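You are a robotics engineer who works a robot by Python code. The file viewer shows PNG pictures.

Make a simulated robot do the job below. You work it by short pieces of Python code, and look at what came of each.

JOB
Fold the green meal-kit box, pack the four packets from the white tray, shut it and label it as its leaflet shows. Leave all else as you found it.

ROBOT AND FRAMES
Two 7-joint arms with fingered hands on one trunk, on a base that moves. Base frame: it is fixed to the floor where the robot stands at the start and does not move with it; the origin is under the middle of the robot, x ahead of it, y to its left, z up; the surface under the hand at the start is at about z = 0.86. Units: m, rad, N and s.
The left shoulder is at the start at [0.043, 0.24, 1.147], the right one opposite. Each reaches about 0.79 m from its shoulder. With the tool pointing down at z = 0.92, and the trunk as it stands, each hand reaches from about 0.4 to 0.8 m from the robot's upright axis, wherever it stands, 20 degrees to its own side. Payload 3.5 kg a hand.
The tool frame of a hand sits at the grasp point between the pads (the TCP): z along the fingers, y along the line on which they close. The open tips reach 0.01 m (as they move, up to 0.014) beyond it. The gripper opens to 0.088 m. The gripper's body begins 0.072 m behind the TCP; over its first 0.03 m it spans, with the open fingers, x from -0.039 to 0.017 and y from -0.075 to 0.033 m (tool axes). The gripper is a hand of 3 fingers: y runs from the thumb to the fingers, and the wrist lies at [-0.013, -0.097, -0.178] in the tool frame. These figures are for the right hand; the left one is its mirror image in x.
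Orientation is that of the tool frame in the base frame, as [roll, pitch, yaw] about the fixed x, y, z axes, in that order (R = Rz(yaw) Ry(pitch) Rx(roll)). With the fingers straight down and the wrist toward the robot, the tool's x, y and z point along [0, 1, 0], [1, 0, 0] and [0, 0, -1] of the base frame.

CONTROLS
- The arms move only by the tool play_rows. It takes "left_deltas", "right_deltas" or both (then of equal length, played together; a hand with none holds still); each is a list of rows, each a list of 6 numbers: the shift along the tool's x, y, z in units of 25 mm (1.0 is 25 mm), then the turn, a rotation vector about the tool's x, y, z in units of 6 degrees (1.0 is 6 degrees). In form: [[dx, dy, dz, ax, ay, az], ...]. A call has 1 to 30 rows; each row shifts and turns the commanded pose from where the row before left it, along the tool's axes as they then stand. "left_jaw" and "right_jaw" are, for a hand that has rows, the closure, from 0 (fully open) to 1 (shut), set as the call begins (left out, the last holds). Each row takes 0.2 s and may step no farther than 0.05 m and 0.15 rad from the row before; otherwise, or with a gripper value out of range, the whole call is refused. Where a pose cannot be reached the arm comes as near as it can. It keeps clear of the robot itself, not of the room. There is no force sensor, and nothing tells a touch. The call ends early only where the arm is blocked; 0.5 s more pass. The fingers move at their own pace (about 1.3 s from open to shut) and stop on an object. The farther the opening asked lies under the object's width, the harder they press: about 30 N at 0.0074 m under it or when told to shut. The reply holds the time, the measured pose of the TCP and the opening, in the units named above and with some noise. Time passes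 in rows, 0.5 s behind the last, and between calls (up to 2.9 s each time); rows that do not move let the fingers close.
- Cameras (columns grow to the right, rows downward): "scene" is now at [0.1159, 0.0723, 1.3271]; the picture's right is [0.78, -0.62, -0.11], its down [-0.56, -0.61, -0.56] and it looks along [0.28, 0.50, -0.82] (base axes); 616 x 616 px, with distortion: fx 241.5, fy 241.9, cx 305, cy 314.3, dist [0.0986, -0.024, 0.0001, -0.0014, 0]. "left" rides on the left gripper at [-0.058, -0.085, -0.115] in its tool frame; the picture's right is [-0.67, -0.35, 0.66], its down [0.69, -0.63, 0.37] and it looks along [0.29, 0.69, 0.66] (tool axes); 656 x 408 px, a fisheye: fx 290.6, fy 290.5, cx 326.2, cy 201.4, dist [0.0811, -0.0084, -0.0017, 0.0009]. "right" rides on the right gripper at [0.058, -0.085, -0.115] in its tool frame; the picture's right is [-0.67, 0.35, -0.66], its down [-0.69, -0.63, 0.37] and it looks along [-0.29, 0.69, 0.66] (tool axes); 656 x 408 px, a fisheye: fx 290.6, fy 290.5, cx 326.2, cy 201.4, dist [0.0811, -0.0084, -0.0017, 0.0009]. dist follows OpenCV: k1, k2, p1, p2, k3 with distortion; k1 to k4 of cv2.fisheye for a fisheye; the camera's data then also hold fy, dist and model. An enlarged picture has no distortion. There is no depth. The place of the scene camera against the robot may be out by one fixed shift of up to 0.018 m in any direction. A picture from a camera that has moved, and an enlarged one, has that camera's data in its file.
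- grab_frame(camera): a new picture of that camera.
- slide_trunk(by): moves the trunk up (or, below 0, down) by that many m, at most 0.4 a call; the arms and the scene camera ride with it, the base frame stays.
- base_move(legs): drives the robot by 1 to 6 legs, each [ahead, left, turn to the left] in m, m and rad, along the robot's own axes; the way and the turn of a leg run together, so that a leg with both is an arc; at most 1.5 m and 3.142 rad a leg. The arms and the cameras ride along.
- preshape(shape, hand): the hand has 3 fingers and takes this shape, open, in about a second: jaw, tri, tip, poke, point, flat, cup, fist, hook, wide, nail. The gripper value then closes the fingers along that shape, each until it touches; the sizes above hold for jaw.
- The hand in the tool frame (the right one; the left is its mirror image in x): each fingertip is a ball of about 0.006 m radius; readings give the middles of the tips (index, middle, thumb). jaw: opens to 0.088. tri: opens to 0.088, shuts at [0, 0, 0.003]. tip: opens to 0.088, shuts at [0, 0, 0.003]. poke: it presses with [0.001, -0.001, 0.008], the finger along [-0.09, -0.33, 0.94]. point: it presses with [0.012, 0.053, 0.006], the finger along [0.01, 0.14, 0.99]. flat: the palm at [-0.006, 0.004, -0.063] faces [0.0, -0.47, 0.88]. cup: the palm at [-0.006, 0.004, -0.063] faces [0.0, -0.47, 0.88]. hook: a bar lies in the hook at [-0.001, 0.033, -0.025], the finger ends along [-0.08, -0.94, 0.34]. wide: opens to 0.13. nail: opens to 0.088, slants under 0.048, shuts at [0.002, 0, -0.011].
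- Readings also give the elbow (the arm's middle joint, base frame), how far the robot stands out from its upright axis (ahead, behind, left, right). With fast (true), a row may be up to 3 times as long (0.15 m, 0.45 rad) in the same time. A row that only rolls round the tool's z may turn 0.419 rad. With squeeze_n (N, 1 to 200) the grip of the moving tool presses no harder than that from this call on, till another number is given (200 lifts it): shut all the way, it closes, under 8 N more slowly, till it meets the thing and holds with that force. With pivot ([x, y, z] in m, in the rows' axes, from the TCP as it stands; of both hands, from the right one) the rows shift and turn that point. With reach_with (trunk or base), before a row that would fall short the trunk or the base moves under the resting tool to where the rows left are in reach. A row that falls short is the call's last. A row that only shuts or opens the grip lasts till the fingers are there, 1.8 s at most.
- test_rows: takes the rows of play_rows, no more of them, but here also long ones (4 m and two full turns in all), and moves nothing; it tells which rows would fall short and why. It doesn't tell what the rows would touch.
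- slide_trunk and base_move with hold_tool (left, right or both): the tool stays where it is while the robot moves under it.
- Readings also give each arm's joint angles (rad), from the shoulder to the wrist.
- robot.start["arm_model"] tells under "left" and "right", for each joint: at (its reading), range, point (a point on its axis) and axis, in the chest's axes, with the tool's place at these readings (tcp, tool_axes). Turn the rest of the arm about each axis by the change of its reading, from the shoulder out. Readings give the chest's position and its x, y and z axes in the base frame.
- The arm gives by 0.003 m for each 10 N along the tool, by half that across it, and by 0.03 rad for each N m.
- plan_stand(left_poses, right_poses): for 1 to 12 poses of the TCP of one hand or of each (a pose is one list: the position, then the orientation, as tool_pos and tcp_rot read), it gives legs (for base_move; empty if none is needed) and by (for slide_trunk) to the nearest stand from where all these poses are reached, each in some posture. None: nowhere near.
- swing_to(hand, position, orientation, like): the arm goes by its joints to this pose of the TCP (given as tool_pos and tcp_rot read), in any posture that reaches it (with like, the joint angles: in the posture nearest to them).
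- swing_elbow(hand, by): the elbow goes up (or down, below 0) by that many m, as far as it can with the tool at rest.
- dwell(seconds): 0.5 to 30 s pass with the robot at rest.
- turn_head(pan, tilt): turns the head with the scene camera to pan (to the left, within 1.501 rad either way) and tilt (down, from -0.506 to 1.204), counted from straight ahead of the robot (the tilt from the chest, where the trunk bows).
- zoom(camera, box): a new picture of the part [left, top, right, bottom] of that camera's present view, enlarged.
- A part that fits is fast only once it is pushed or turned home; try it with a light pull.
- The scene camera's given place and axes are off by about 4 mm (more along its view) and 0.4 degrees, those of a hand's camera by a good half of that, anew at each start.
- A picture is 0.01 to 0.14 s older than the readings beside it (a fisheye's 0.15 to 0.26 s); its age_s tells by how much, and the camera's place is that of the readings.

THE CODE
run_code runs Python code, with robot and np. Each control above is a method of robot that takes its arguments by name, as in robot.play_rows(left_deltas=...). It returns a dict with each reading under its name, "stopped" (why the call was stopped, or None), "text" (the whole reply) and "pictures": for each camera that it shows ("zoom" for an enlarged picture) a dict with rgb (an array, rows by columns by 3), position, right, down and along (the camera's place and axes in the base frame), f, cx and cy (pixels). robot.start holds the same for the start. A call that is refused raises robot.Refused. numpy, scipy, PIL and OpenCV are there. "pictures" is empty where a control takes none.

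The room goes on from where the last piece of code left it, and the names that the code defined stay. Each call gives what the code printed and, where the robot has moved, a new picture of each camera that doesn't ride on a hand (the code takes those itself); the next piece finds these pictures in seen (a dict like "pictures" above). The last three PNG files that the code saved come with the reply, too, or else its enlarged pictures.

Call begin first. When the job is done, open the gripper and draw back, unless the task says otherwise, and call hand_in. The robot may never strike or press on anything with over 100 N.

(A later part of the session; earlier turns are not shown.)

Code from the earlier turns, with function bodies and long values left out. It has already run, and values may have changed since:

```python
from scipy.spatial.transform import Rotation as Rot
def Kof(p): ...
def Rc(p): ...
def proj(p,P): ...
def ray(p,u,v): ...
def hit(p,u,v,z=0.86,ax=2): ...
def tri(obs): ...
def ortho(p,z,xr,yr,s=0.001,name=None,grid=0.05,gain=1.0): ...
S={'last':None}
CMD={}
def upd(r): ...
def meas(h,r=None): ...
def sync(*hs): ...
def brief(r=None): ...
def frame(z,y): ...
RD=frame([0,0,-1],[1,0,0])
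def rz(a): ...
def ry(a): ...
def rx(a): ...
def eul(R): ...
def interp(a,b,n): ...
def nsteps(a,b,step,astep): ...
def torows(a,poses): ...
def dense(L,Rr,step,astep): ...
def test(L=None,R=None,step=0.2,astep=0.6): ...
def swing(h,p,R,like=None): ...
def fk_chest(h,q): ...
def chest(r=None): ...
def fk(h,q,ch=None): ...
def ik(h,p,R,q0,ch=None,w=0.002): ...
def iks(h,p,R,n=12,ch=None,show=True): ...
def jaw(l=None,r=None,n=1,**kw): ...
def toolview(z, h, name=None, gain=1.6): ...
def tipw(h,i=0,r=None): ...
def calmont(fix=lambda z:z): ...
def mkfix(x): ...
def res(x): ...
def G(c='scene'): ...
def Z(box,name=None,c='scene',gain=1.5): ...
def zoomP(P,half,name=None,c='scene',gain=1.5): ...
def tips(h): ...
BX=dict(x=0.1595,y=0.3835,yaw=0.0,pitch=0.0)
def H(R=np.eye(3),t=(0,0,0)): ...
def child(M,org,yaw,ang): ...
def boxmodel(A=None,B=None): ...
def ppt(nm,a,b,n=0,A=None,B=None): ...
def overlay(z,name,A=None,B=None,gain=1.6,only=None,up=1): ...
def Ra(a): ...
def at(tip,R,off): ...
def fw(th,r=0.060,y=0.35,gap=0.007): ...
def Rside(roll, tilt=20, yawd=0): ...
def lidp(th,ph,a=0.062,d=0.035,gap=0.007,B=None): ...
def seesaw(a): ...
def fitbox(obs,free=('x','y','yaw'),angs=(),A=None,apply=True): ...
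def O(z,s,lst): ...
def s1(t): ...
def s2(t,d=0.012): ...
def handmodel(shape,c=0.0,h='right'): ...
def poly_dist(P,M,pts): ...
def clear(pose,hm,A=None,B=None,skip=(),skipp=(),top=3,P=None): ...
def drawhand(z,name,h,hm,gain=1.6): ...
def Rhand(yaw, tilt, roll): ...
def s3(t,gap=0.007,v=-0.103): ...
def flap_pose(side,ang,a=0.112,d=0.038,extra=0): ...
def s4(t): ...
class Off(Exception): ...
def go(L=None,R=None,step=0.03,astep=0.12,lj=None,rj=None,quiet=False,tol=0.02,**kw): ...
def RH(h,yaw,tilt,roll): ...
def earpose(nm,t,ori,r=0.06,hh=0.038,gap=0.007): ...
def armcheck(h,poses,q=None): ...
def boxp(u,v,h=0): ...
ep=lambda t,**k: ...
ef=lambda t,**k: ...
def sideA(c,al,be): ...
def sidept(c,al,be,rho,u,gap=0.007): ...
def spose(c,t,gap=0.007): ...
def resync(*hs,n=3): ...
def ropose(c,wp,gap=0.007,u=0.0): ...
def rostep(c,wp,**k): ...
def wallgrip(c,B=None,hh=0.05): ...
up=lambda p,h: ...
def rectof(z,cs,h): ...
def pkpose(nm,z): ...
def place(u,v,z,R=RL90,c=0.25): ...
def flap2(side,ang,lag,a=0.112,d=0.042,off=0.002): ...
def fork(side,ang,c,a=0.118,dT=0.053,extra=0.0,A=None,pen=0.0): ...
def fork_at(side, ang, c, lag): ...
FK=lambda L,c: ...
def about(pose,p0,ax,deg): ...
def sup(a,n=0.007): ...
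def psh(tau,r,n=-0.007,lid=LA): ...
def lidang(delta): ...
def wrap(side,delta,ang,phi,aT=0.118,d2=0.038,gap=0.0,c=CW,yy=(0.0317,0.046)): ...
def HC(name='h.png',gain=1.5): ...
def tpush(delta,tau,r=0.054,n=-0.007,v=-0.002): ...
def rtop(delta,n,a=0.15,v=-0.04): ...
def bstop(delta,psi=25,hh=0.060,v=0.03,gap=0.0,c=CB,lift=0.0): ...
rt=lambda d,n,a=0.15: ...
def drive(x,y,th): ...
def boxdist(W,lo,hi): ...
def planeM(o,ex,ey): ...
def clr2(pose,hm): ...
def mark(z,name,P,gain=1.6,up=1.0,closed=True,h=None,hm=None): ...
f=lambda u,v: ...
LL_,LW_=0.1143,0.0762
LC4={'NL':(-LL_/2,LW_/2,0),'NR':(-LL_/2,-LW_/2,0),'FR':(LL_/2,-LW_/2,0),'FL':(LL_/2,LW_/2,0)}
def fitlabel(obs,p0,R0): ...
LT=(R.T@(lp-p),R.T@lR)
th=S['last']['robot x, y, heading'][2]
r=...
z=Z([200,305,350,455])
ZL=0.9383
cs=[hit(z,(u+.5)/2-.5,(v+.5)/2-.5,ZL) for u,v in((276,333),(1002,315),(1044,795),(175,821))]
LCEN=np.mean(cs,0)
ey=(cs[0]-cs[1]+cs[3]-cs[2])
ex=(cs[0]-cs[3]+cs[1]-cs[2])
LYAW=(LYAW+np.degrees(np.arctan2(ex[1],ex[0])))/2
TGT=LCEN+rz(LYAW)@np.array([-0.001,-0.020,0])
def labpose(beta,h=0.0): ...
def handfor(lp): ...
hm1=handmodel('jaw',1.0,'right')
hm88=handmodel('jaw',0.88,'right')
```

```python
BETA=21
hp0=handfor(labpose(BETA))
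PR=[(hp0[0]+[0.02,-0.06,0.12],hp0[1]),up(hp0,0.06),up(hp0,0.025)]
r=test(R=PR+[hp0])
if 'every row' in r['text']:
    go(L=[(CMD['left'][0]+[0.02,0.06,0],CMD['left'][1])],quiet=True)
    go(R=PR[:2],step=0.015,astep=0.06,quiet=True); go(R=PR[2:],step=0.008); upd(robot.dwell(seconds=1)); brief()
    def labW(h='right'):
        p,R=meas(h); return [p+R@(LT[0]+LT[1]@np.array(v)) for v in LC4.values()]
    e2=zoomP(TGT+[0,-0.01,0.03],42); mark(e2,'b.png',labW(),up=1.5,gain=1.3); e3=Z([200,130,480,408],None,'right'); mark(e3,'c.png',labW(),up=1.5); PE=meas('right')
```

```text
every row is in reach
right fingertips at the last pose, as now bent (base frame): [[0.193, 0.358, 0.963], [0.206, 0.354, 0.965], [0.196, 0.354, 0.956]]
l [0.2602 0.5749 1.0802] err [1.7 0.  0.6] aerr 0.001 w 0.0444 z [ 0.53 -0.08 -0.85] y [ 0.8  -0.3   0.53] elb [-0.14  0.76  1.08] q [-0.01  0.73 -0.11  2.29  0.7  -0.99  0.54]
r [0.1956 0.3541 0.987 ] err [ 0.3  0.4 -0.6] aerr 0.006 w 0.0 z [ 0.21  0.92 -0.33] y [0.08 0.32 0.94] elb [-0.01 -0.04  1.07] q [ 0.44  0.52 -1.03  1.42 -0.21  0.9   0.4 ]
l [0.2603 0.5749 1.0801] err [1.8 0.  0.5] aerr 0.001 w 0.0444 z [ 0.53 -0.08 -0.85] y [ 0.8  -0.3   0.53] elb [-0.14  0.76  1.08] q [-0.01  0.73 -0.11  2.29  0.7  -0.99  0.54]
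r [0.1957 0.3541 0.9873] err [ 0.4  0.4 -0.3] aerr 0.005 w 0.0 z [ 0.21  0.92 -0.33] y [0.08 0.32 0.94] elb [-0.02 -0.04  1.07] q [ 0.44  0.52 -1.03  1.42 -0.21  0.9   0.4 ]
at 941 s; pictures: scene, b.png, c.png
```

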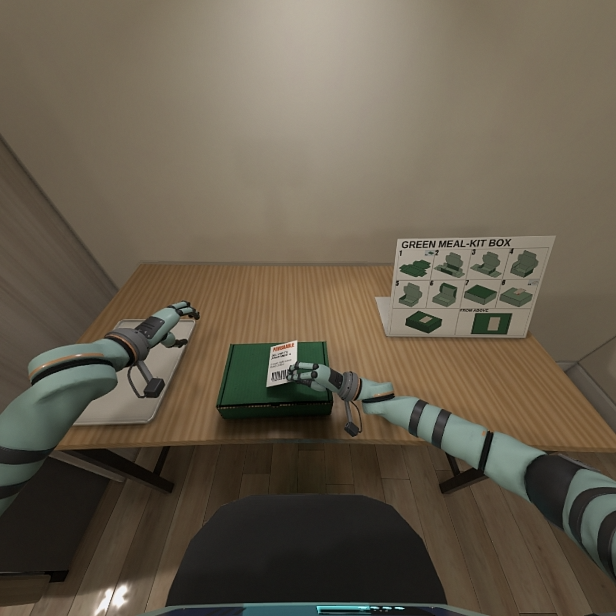

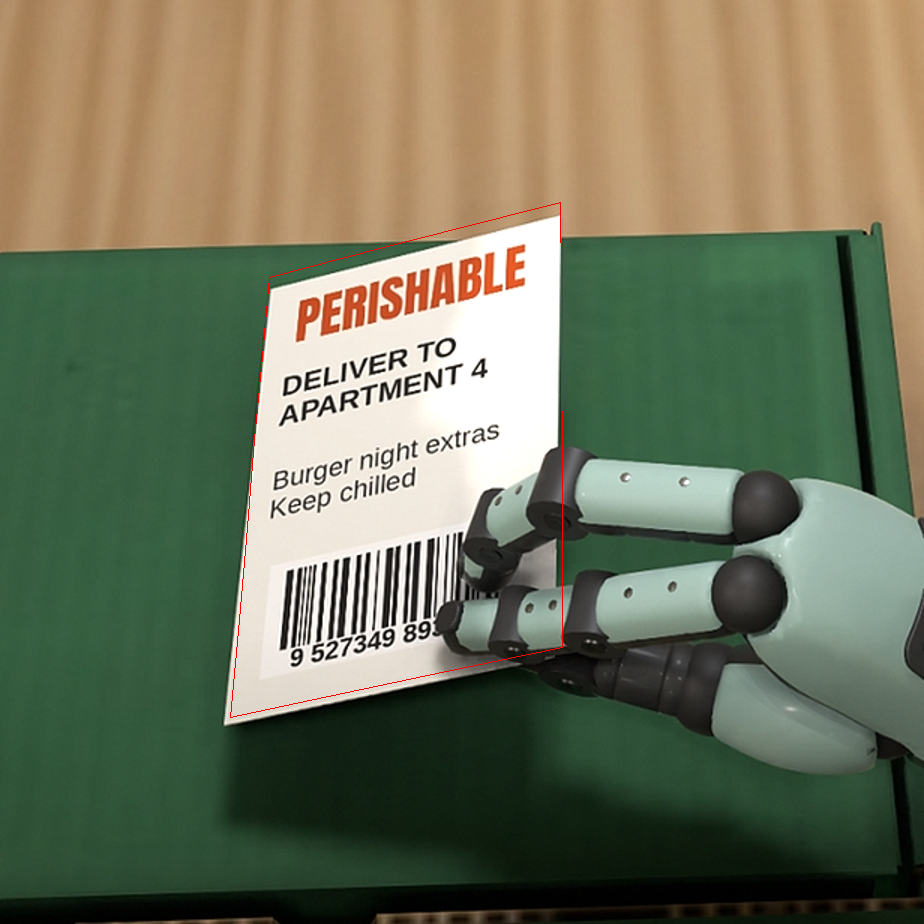

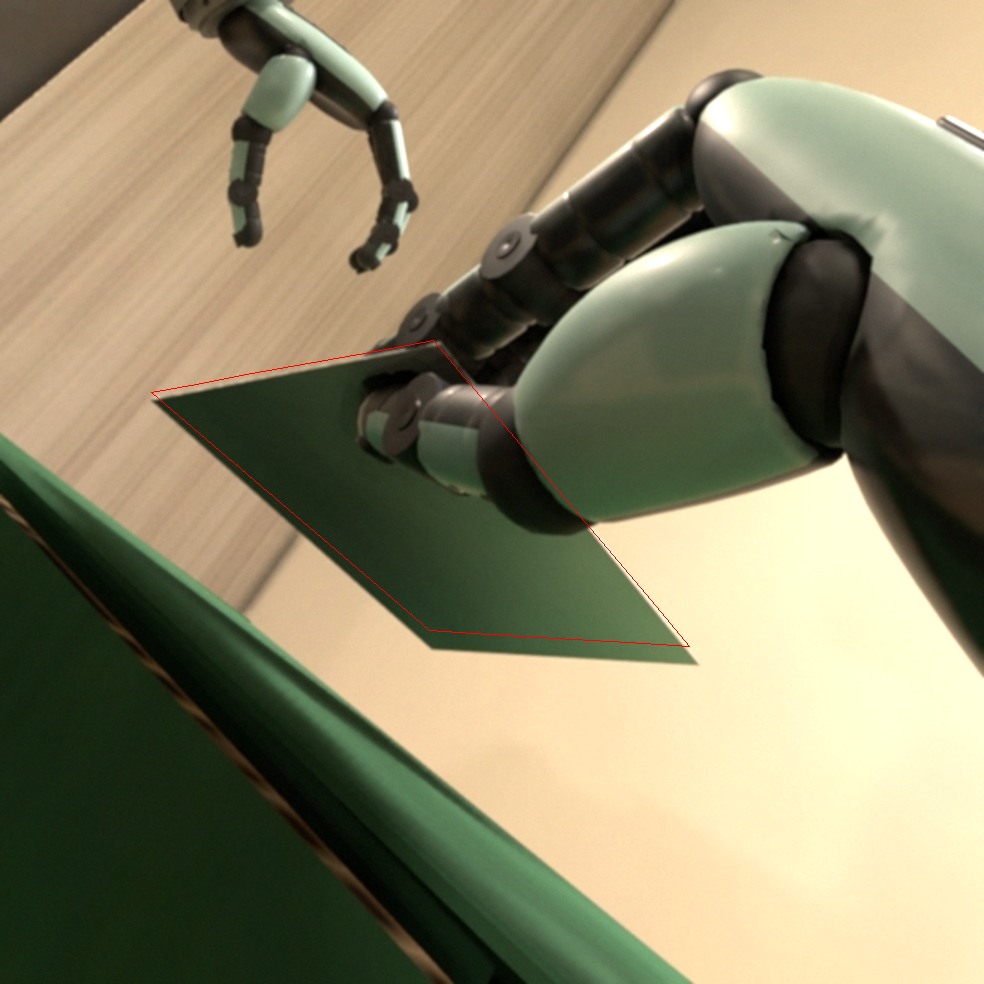

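```python
f=lambda u,v:((u+.5)/1.5-.5,(v+.5)/1.5-.5)
p,R=PE
lp,lR=fitlabel([(e2,'NL',*f(224,724)),(e2,'FL',*f(269,289)),(e2,'FR',*f(560,215)),(e3,'NL',*f(151,401)),(e3,'NR',*f(437,342)),(e3,'FR',*f(699,665)),(e3,'FL',*f(432,648))],p+R@LT[0],R@LT[1])
LT=(R.T@(lp-p),R.T@lR)
hp0=handfor(labpose(BETA,0.001)); print(np.round(hp0[0],4),clear(hp0,hm1),clear(up(hp0,0.003),hm88,top=1))
CP=0.3; hmP=handmodel('jaw',CP,'left'); iI=hmP[2].index('Itip'); iT=hmP[2].index('Ttip'); iM=hmP[2].index('Mtip')
def pinpose(beta,s=0.009,n=0.0065,lean=8):
    lp,lR=labpose(beta); c=lp+lR@np.array([0,LW_/2-s,n])
    R=rz(LYAW)@rx(lean)@RD; d=R@(hmP[0][iI]-hmP[0][iT]); ex=rz(LYAW)[:,0]
    ax=np.cross(d/np.linalg.norm(d),ex); R=Rot.from_rotvec(ax).as_matrix()@R
    return c-R@(hmP[0][iI]+hmP[0][iT])/2,R
for lean in(8,-8):
    ps=pinpose(BETA,lean=lean); W=ps[0]+hmP[0]@ps[1].T; print(lean,np.round(ps[1][:,2],2),np.round(W[[iI,iM,iT]],4).tolist())
    WR=hp0[0]+hm1[0]@hp0[1].T; print('hand gap',np.min(np.linalg.norm(W[:,None]-WR[None],axis=2)-hmP[1][:,None]-hm1[1][None]))
go(R=[up(hp0,0.012),up(hp0,0.002)],step=0.005); upd(robot.dwell(seconds=0.5))
e2=zoomP(TGT+[0,-0.01,0.01],42); TL=[TGT+rz(LYAW)@np.array(v) for v in LC4.values()]; mark(e2,'b.png',TL,up=1.5,gain=1.3); e3=Z([200,130,480,408],None,'right'); mark(e3,'c.png',TL,up=1.5,gain=2.0)
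```

```text
res [ 1.5 -1.6  2.1 -1.1  1.7 -1.  -0.3 -0.7 -1.   0.3 -2.7 -0.6 -1.7 -0.3]
[0.1949 0.3534 0.9645] [(0.0084, 'SR', 'palm'), (0.0084, 'TR', 'palm'), (0.0095, 'LID', 'thumb')] [(0.008, 'LID', 'thumb')]
8 [ 0.01  0.14 -0.99] [[0.2758, 0.4061, 0.9481], [0.275, 0.42, 0.9495], [0.2031, 0.404, 0.9481]]
hand gap 0.02708224220846741
-8 [ 0.02 -0.14 -0.99] [[0.2758, 0.4061, 0.9481], [0.275, 0.4199, 0.9457], [0.2031, 0.404, 0.9481]]
hand gap 0.03331150148228991
l [0.2602 0.575  1.0803] err [1.7 0.1 0.7] aerr 0.001 w 0.0444 z [ 0.53 -0.08 -0.85] y [ 0.8  -0.3   0.53] elb [-0.14  0.76  1.08] q [-0.01  0.73 -0.11  2.29  0.7  -0.99  0.54]
r [0.1946 0.3543 0.966 ] err [-0.3  0.9 -0.5] aerr 0.005 w 0.0 z [ 0.21  0.93 -0.32] y [0.05 0.31 0.95] elb [-0.02 -0.03  1.06] q [ 0.45  0.47 -1.04  1.3  -0.26  1.02  0.33]
at 943 s; pictures: scene, b.png, c.png
```

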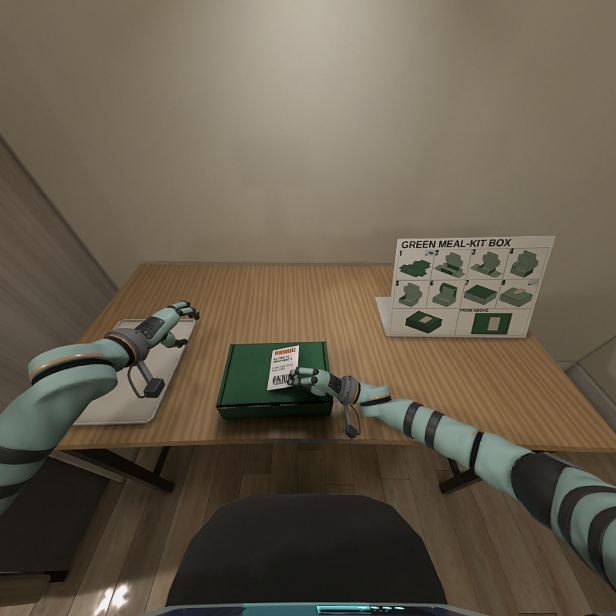

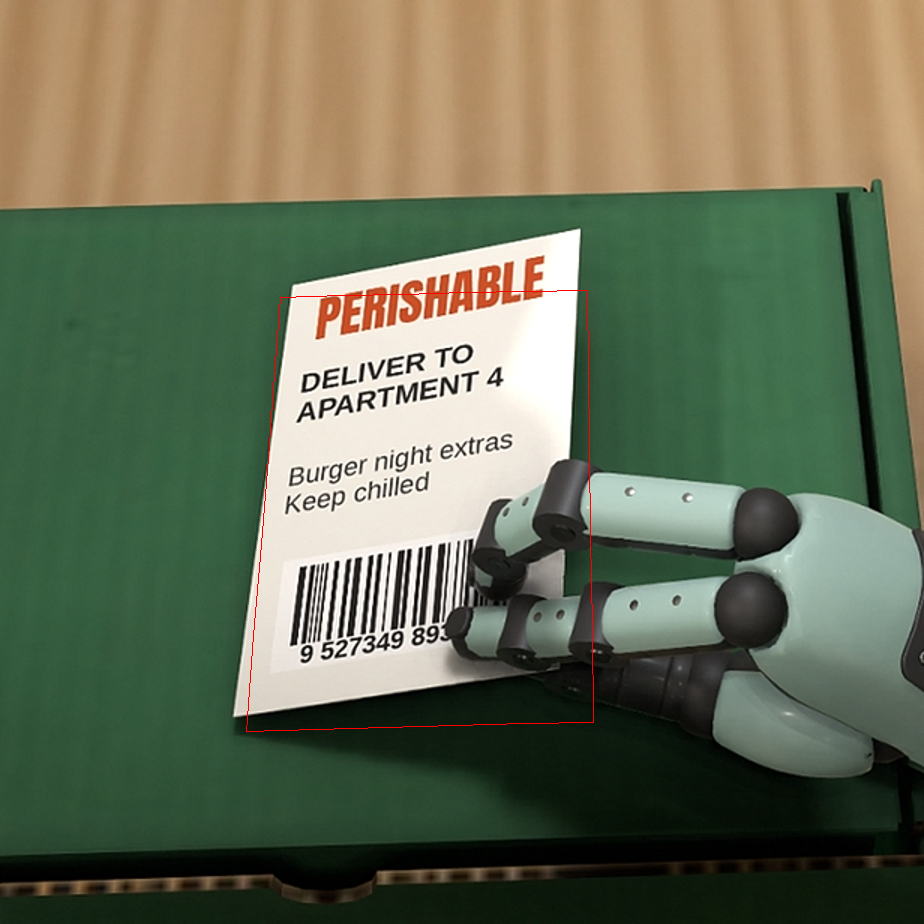

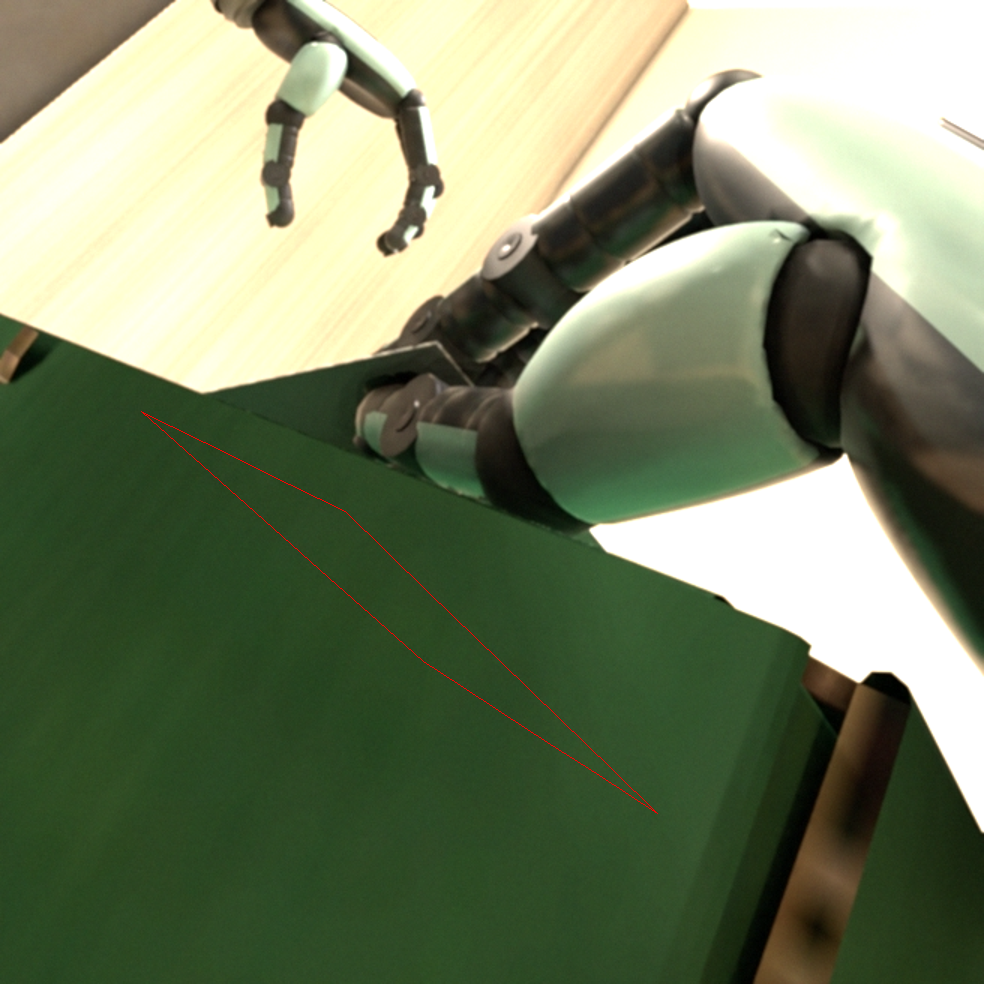

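```python
def corners(z,name=None):
    g=z['rgb'].astype(float); m=((g.min(2)>95)&(g.max(2)-g.min(2)<45)).astype(np.uint8); return m
nl=hit(e2,*f(233,717),ZL+0.0035); fl=hit(e2,*f(293,285),ZL+0.0035); print(np.round(nl,4),np.round(fl,4),np.linalg.norm(fl-nl),np.round(TL[0],4),np.round(TL[3],4))
yw=np.degrees(np.arctan2(*(fl-nl)[1::-1])); mid=(nl+fl)/2; tm=(TL[0]+TL[3])/2; print('yaw',yw,LYAW,'shift',(tm-mid)[:2])
ps=about(CMD['right'],mid,[0,0,1],LYAW-yw); ps=(ps[0]+np.r_[(tm-mid)[:2],0],ps[1])
go(R=[ps],step=0.004,astep=0.03); upd(robot.dwell(seconds=0.5))
e2=zoomP(TGT+[0,-0.01,0.01],42); mark(e2,'b.png',TL,up=1.5,gain=1.3)
pl=G('left'); mark(pl,'c.png',TL,up=1.5,gain=1.5)
```

```text
[0.1838 0.4121 0.9418] [0.2976 0.4095 0.9418] 0.11390017407503665 [0.1821 0.4094 0.9383] [0.2964 0.4128 0.9383]
yaw -1.322426195927632 1.6800229282291923 shift [-0.00142647  0.00027579]
l [0.2604 0.575  1.0803] err [1.9 0.1 0.7] aerr 0.001 w 0.0444 z [ 0.53 -0.08 -0.85] y [ 0.8  -0.3   0.53] elb [-0.14  0.76  1.08] q [-0.01  0.73 -0.11  2.29  0.7  -0.99  0.54]
r [0.1978 0.3514 0.9652] err [ 1.2  0.  -1.3] aerr 0.004 w 0.0 z [ 0.16  0.94 -0.32] y [0.03 0.32 0.95] elb [-0.   -0.03  1.07] q [ 0.49  0.47 -1.07  1.25 -0.29  1.1   0.35]
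at 944 s; pictures: scene, b.png, c.png
```

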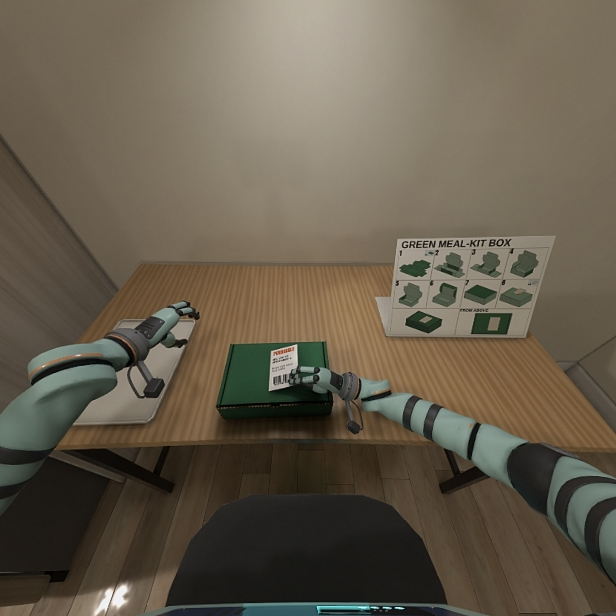

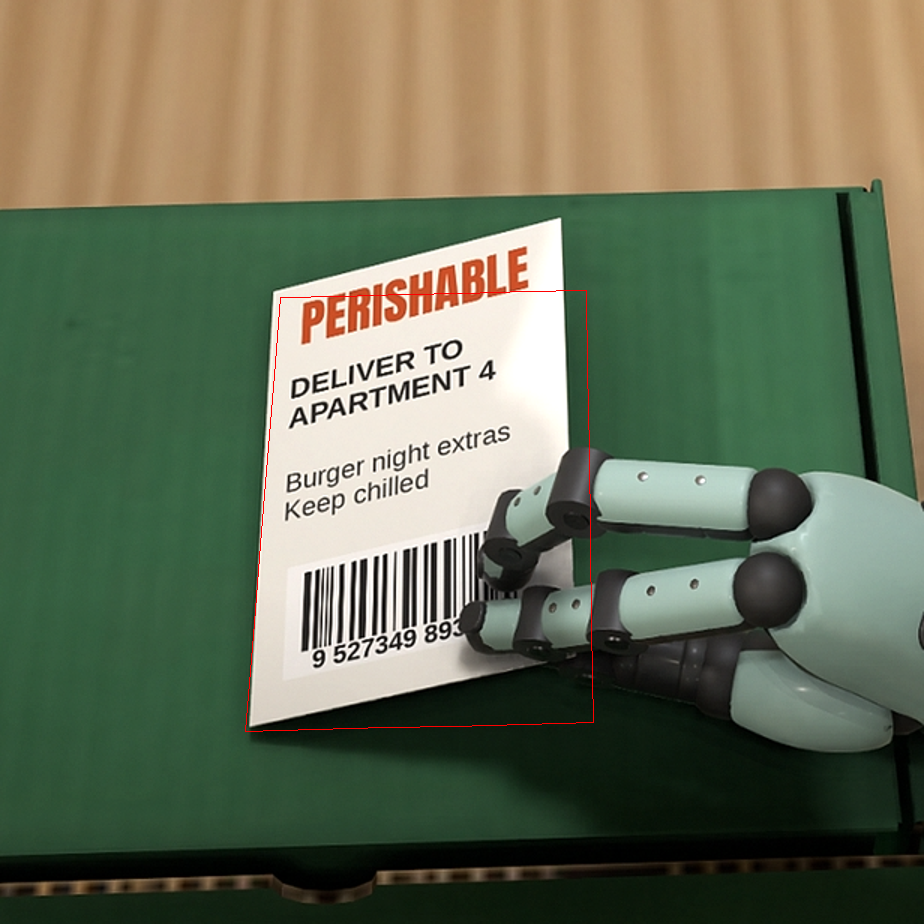

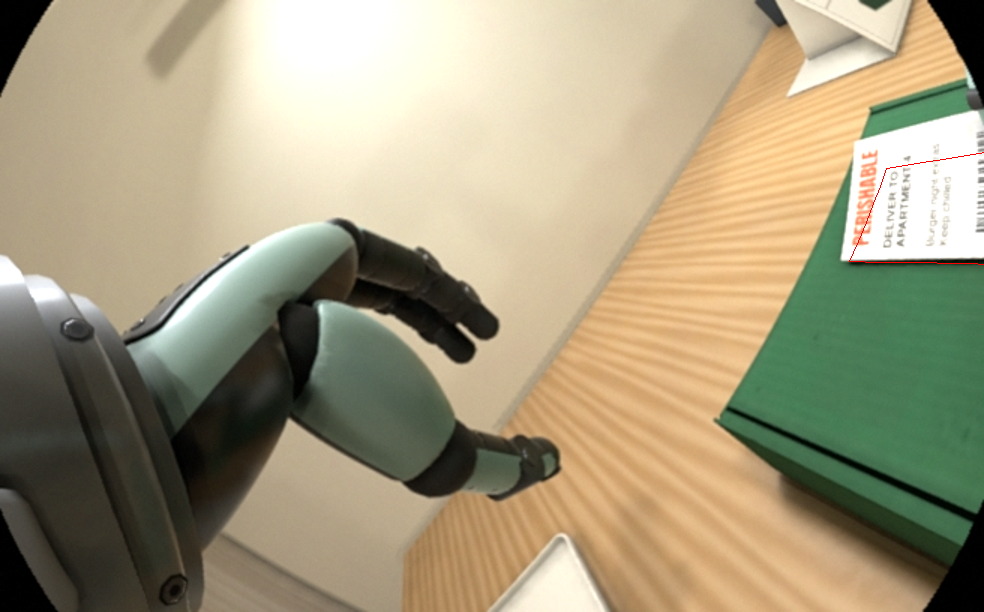

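```python
ps=about(CMD['right'],tm,[0,0,1],-0.7); ps=(ps[0]+[0,-0.0005,-0.002],ps[1])
go(R=[ps],step=0.002,astep=0.03)
pin=pinpose(BETA,s=0.010,lean=8)
PL=[(pin[0]+[0,0.08,0.07],pin[1]),up(pin,0.03),up(pin,0.009)]
WR=ps[0]+hm1[0]@ps[1].T; pa=[CMD['left']]+PL
print([round(min(np.min(np.linalg.norm((q[0]+hmP[0]@q[1].T)[:,None]-WR[None],axis=2)-hmP[1][:,None]-hm1[1][None]) for q in interp(pa[i],pa[i+1],8)),3) for i in range(3)])
r=test(L=PL+[pin])
if 'every row' in r['text']:
    go(L=PL[:2],step=0.02,astep=0.09,lj=CP,quiet=True); go(L=PL[2:],step=0.006); upd(robot.dwell(seconds=0.5))
    print(tips('left'))
    e2=zoomP(TGT+[0,-0.01,0.01],42); mark(e2,'b.png',TL,up=1.5,gain=1.3)
    pl=Z([230,130,520,408],None,'left'); mark(pl,'c.png',TL,up=1.5,gain=1.3)
```

```text
l [0.2601 0.575  1.0804] err [1.6 0.1 0.8] aerr 0.001 w 0.0444 z [ 0.53 -0.08 -0.85] y [ 0.8  -0.3   0.53] elb [-0.14  0.76  1.08] q [-0.01  0.73 -0.11  2.29  0.7  -0.99  0.54]
r [0.1978 0.3506 0.9626] err [ 2.  -0.8 -1.9] aerr 0.004 w 0.0 z [ 0.16  0.93 -0.32] y [0.03 0.32 0.95] elb [-0.01 -0.03  1.07] q [ 0.48  0.47 -1.07  1.25 -0.28  1.09  0.34]
[np.float64(0.125), np.float64(0.037), np.float64(0.03)]
every row is in reach
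left fingertips at the last pose, as now bent (base frame): [[0.268, 0.405, 0.948], [0.267, 0.42, 0.95], [0.211, 0.405, 0.947]]
l [0.2401 0.4072 0.9606] err [0.1 0.6 0.8] aerr 0.003 w 0.061 z [ 0.01  0.14 -0.99] y [1.   0.09 0.02] elb [-0.03  0.6   1.04] q [ 0.4   0.24 -0.72  1.92  0.56 -2.11  1.55]
r [0.1971 0.3512 0.9626] err [ 1.3 -0.2 -1.9] aerr 0.004 w 0.0 z [ 0.16  0.93 -0.32] y [0.03 0.32 0.95] elb [-0.01 -0.02  1.07] q [ 0.48  0.47 -1.07  1.25 -0.28  1.09  0.34]
[[0.2767, 0.4054, 0.958], [0.275, 0.4205, 0.9604], [0.2041, 0.4041, 0.9574]]
at 950 s; pictures: scene, b.png, c.png
```

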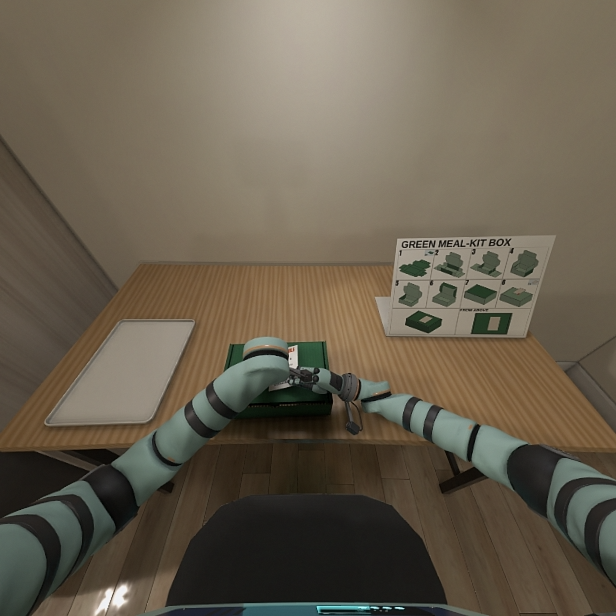

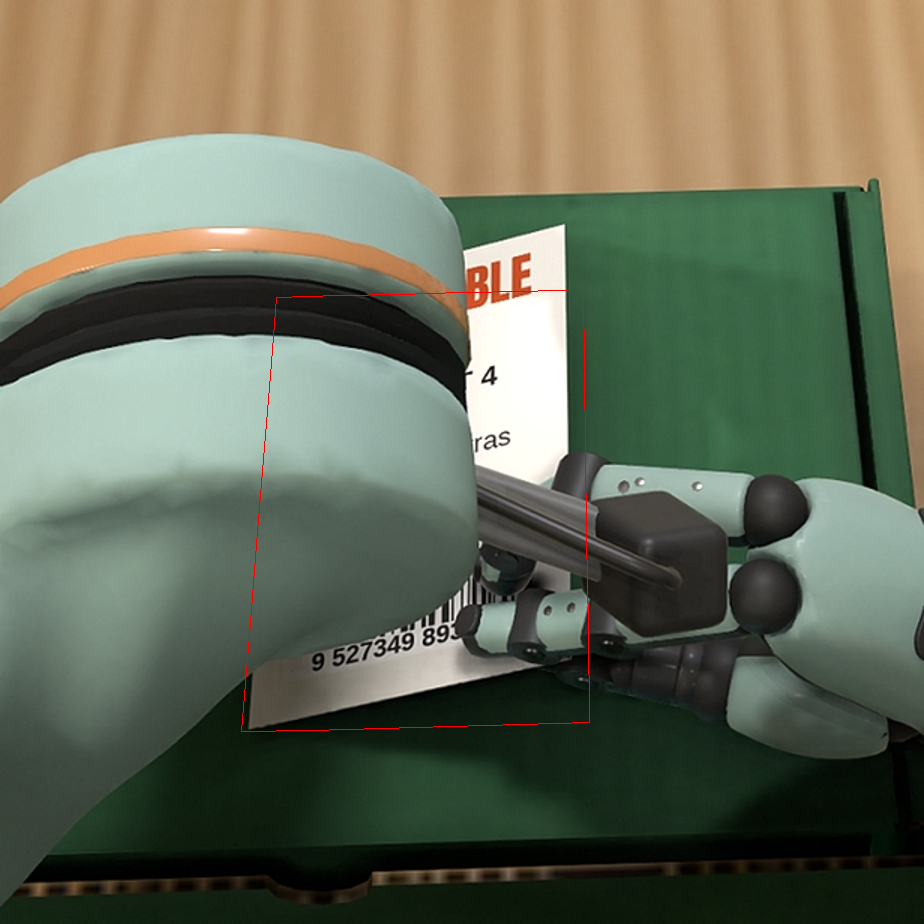

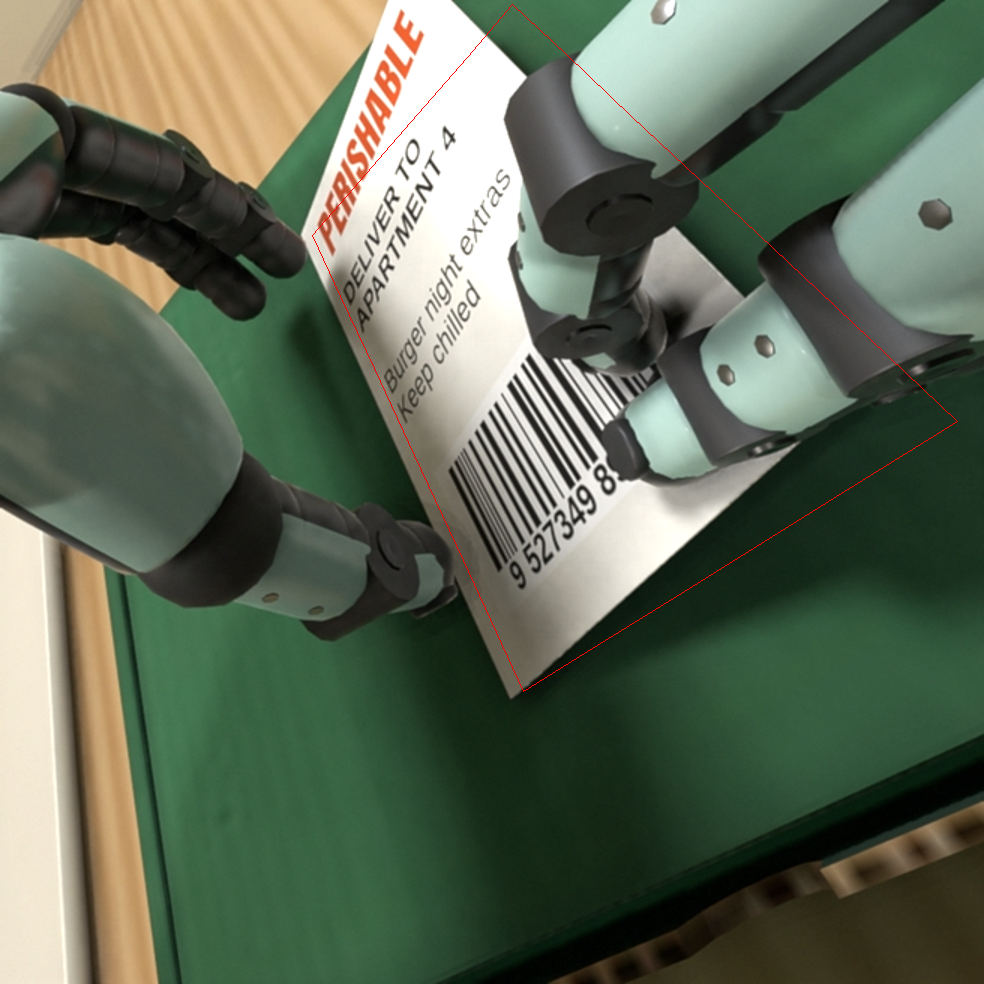

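```python
go(L=[(pin[0]+[0,-0.0015,-0.0008],pin[1])],step=0.003)
print(tips('left'))
pl=Z([230,130,520,408],None,'left'); mark(pl,'b.png',TL,up=1.2,gain=1.3)
pr0=CMD['right']
go(R=[up(pr0,0.0015),up(pr0,0.003)],step=0.002,rj=0.86,squeeze_n=200); upd(robot.dwell(seconds=0.5))
print(tips('right'))
pl=Z([230,130,520,408],None,'left'); mark(pl,'c.png',TL,up=1.2,gain=1.3)
```

```text
l [0.2397 0.4043 0.9517] err [-0.3 -0.8  1.7] aerr 0.002 w 0.0609 z [ 0.01  0.14 -0.99] y [1.   0.09 0.02] elb [-0.02  0.6   1.05] q [ 0.41  0.26 -0.74  1.9   0.55 -2.07  1.56]
r [0.197  0.3513 0.9624] err [ 1.2 -0.1 -2.1] aerr 0.004 w 0.0 z [ 0.16  0.93 -0.32] y [0.03 0.32 0.95] elb [-0.   -0.03  1.07] q [ 0.48  0.47 -1.07  1.25 -0.28  1.09  0.34]
[[0.2761, 0.4026, 0.9488], [0.2744, 0.4177, 0.9512], [0.2022, 0.4011, 0.9496]]
l [0.2397 0.4044 0.9519] err [-0.3 -0.7  1.9] aerr 0.004 w 0.0619 z [ 0.01  0.14 -0.99] y [1.   0.08 0.02] elb [-0.02  0.6   1.05] q [ 0.41  0.26 -0.74  1.9   0.55 -2.07  1.56]
r [0.1959 0.3511 0.9663] err [ 0.1 -0.3 -1.2] aerr 0.003 w 0.0013 z [ 0.16  0.93 -0.32] y [0.03 0.32 0.95] elb [-0.01 -0.03  1.07] q [ 0.48  0.48 -1.07  1.26 -0.28  1.08  0.35]
[[0.1914, 0.358, 0.9763], [0.2057, 0.3563, 0.9763], [0.1956, 0.3472, 0.95]]
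at 953 s; pictures: scene, b.png, c.png
```

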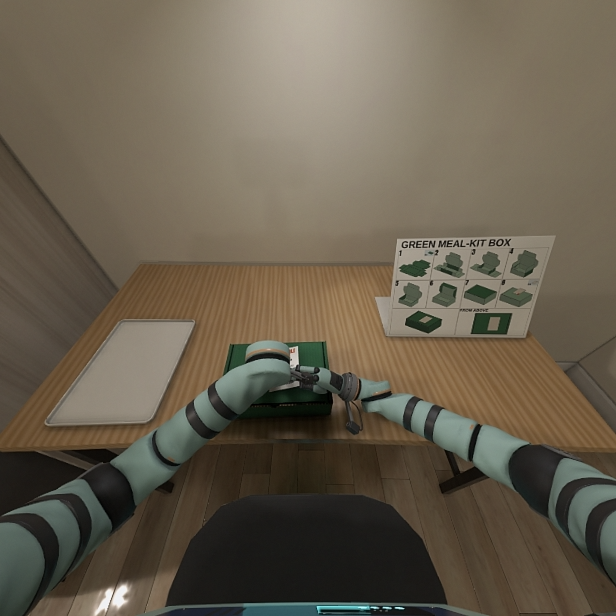

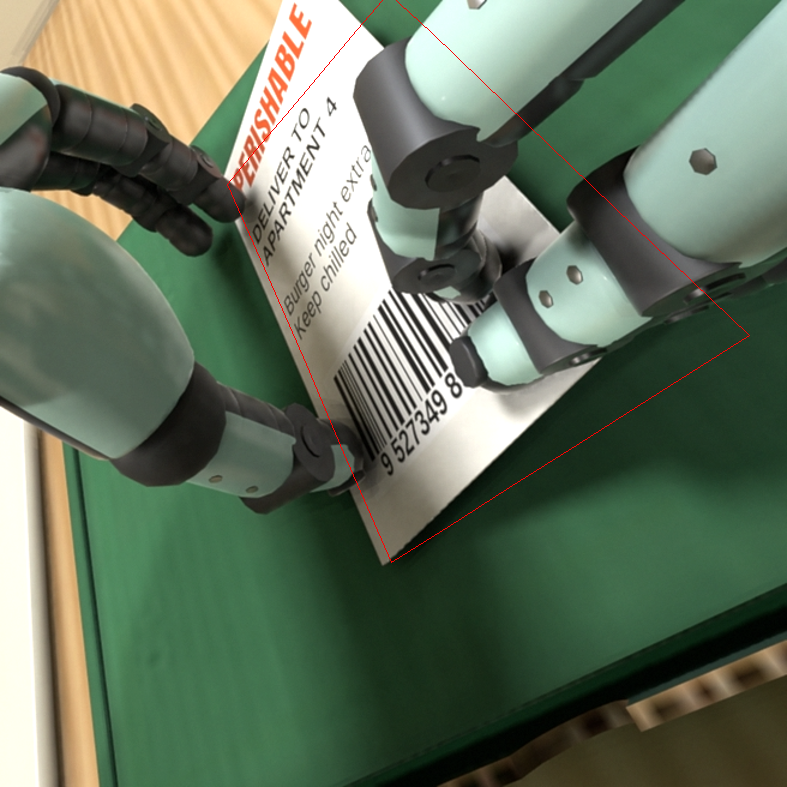

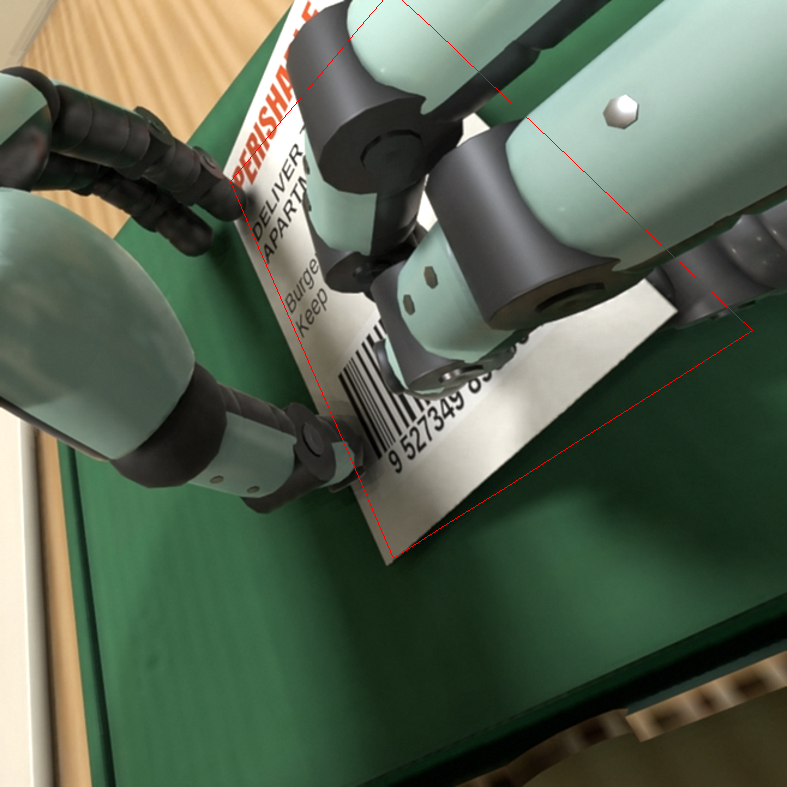

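```python
l0=CMD['left']; r0=CMD['right']; hd2=r0[1][:,2]*[1,1,0]; hd2/=np.linalg.norm(hd2)
go(L=[up(l0,-0.002)],step=0.002,quiet=True)
go([up(l0,-0.002),up(l0,-0.0025),up(l0,-0.003),up(l0,-0.004),up(l0,-0.0045),up(l0,-0.0045)],[(r0[0]-hd2*d+[0,0,0.0005],r0[1]) for d in(0.005,0.010,0.015,0.020,0.027,0.035)],step=0.009)
upd(robot.dwell(seconds=0.5)); print(tips('left'),tips('right'))
pl=Z([230,130,520,408],None,'left'); mark(pl,'c.png',TL,up=1.2,gain=1.3)
e2=zoomP(TGT+[0,-0.01,0.01],42); mark(e2,'b.png',TL,up=1.2,gain=1.3)
```

```text
l [0.2407 0.4061 0.9461] err [0.7 1.  0.6] aerr 0.003 w 0.0644 z [ 0.01  0.14 -0.99] y [1.   0.09 0.02] elb [-0.02  0.61  1.04] q [ 0.41  0.26 -0.75  1.89  0.53 -2.04  1.56]
r [0.1903 0.3173 0.9668] err [ 0.5  0.4 -1.2] aerr 0.004 w 0.0142 z [ 0.16  0.93 -0.32] y [0.03 0.32 0.95] elb [-0.01 -0.05  1.07] q [ 0.45  0.56 -1.06  1.32 -0.29  1.12  0.34]
[[0.2775, 0.4049, 0.9432], [0.2756, 0.4194, 0.9456], [0.2025, 0.4028, 0.9417]] [[0.1856, 0.324, 0.9767], [0.1999, 0.3223, 0.9767], [0.1909, 0.3146, 0.9533]]
at 956 s; pictures: scene, c.png, b.png
```

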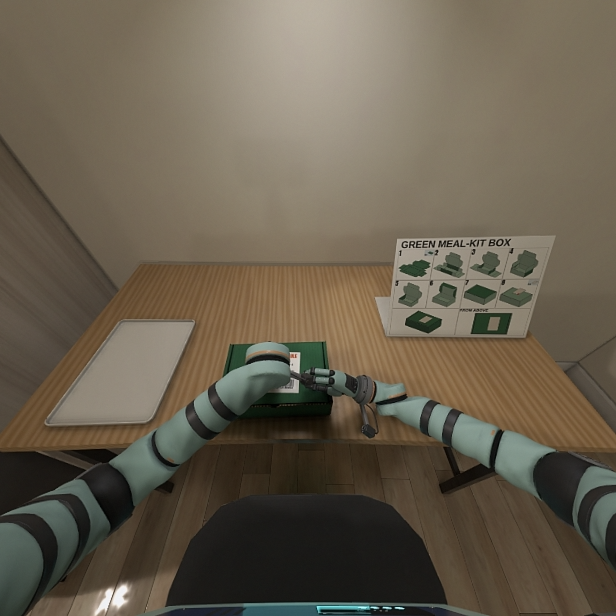

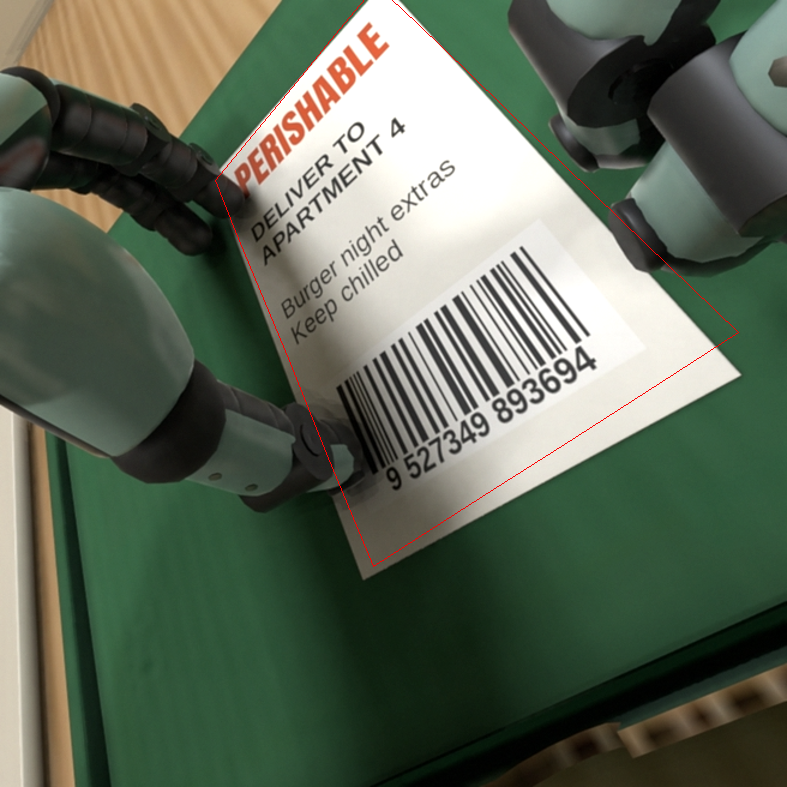

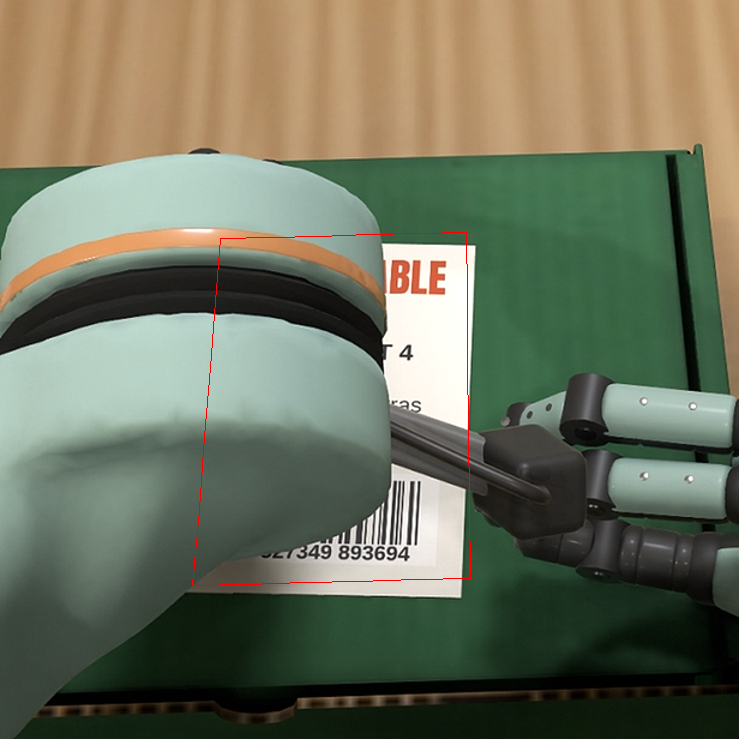

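```python
l0=CMD['left']; r0=CMD['right']
go([up(l0,0.008),up(l0,0.03),(l0[0]+[0.02,0.16,0.09],l0[1])],[(r0[0]-hd2*0.01+[0,0,0.008],r0[1]),(r0[0]-hd2*0.03+[0,0,0.03],r0[1]),(r0[0]-hd2*0.11+[0.03,0,0.09],r0[1])],step=0.02)
upd(robot.dwell(seconds=0.5))
z=Z([200,305,350,455]); mark(z,'a.png',TL,up=2,gain=1.4)
```

```text
l [0.2598 0.5653 1.0352] err [-0.2  0.2 -0.3] aerr 0.005 w 0.0622 z [ 0.01  0.14 -0.99] y [1.   0.09 0.02] elb [-0.04  0.7   1.07] q [ 0.35  0.55 -0.31  2.14  0.93 -2.13  1.31]
r [0.203  0.2108 1.0572] err [ 2.1  2.2 -0.8] aerr 0.003 w 0.0142 z [ 0.16  0.93 -0.32] y [0.03 0.32 0.95] elb [-0.03 -0.14  1.15] q [ 0.44  0.94 -0.94  1.62 -0.2   1.14  0.49]
at 960 s; pictures: scene, a.png
```

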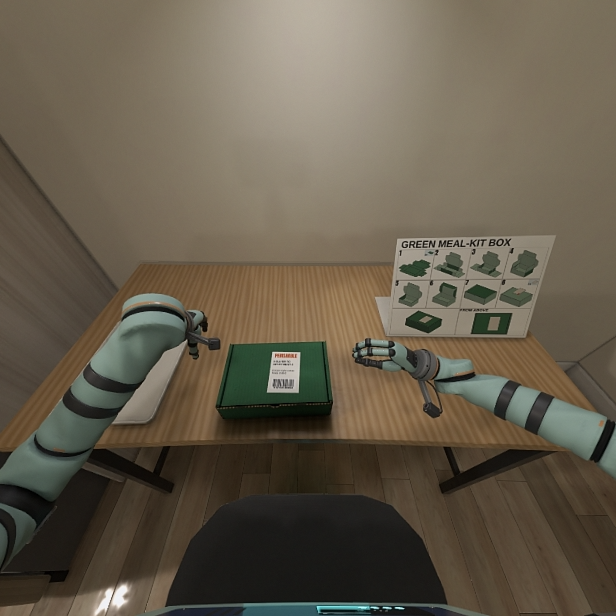

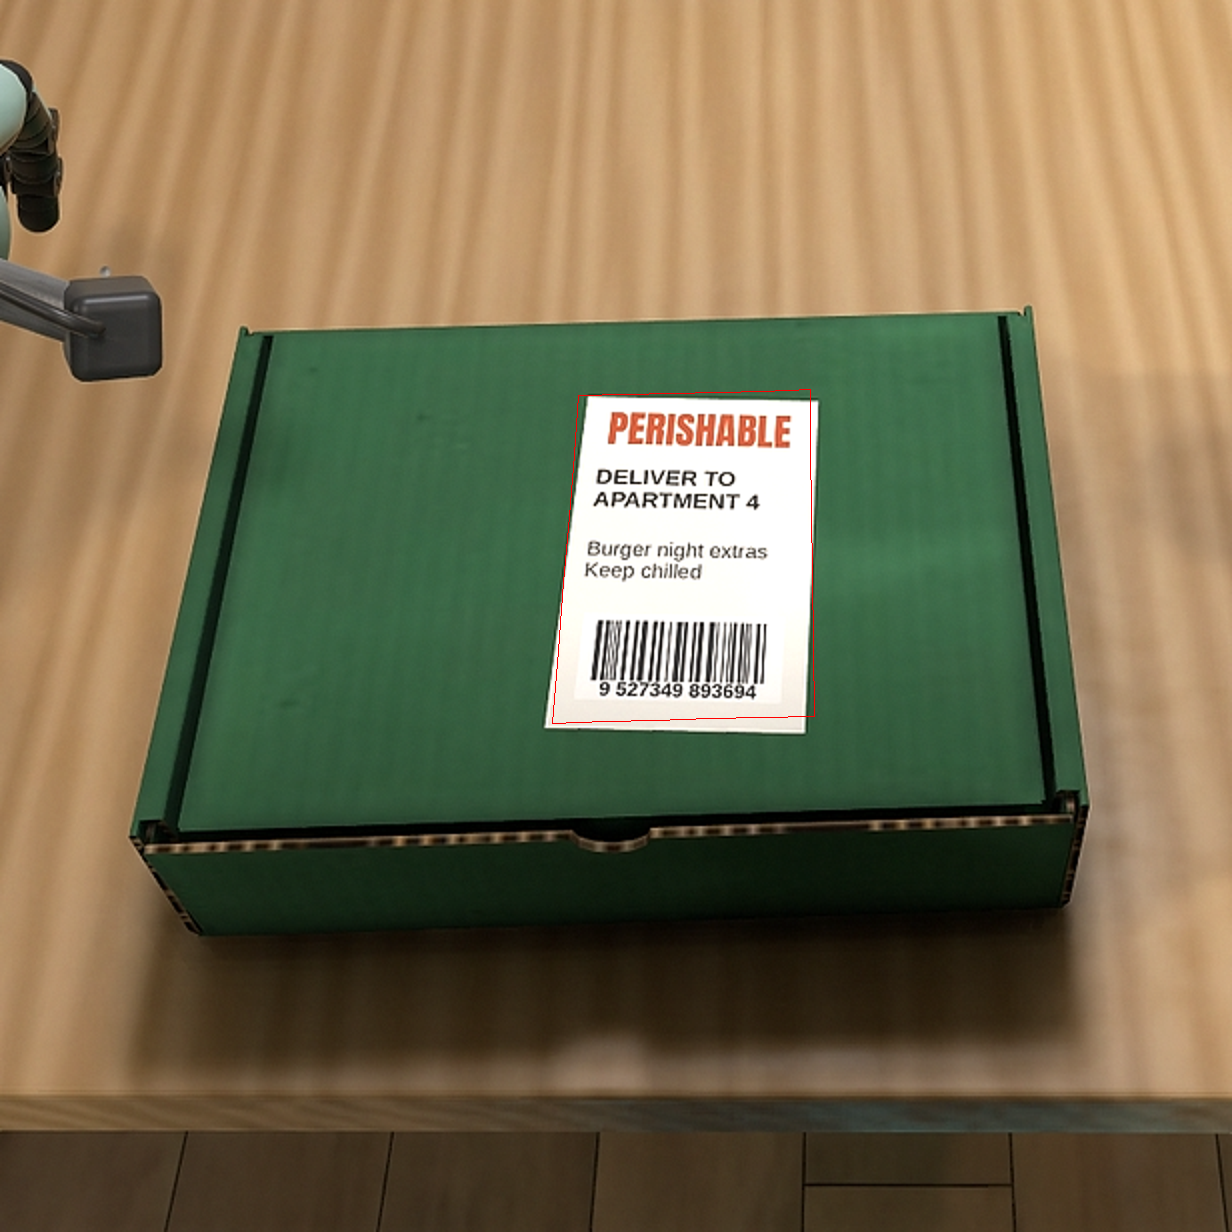

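```python
f2=lambda u,v:((u+.5)/2-.5,(v+.5)/2-.5)
def lidhit(z,u,v):
    zz=0.936
    for k in range(4): P=hit(z,u,v,zz); zz=0.9385-0.031*(0.325-P[0])
    return P
lc=[lidhit(z,*f2(*q)) for q in((545,727),(804,733),(818,401),(588,396))]; cs=[lidhit(z,*f2(*q)) for q in((272,335),(998,316),(1042,802),(179,831))]
c=np.mean(lc,0); e=lc[2]+lc[3]-lc[0]-lc[1]; print('label rel lid centre',np.round(rz(-LYAW)@(c-np.mean(cs,0)),4),'yaw',np.degrees(np.arctan2(e[1],e[0]))-LYAW,np.round(cs,4))
Rp=rz(LYAW-2)@ry(-1.5)@rx(2)@RD
def pressp(dv,h): return (np.r_[(c+rz(LYAW-2)@np.array([0,dv-0.002,0]))[:2],0.9455+h],Rp)
go(L=[pressp(0,0.05),pressp(0,0.012)],step=0.025,quiet=True)
for dv in(0.0,-0.022,0.02):
    go(L=[pressp(dv,0.010)],step=0.012,quiet=True); go(L=[pressp(dv,0.002),pressp(dv,-0.003)],step=0.003,quiet=True); upd(robot.dwell(seconds=1.0))
    print(dv,np.round((meas('left')[0]-CMD['left'][0])*1000,1),S['last']['left_width'],tips('left'))
    if dv==0: pl=Z([230,130,520,408],'c.png','left',gain=1.2)
    go(L=[pressp(dv,0.010)],step=0.005,quiet=True)
go(L=[pressp(0.02,0.04),pressp(0.2,0.10)],step=0.025,quiet=True); upd(robot.dwell(seconds=0.5))
z=Z([200,305,350,455]); mark(z,'a.png',TL,up=2,gain=1.4)
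```

```text
label rel lid centre [-0.0024 -0.02   -0.0001] yaw -2.8826380507289677 [[0.3208 0.5189 0.9384]
 [0.3287 0.2732 0.9386]
 [0.1608 0.2682 0.9334]
 [0.1523 0.5124 0.9331]]
0.0 [-1.9  0.5  1.4] 0.062 [[0.2739, 0.3669, 0.9419], [0.2729, 0.3806, 0.9424], [0.2002, 0.3716, 0.9401]]
-0.022 [-0.7 -1.2  3. ] 0.062 [[0.275, 0.3432, 0.9436], [0.2749, 0.3571, 0.9439], [0.2, 0.3475, 0.941]]
0.02 [-0.9  0.5  2.9] 0.0641 [[0.2754, 0.3872, 0.942], [0.274, 0.4005, 0.9436], [0.2002, 0.3913, 0.941]]
at 978 s; pictures: scene, c.png, a.png
```

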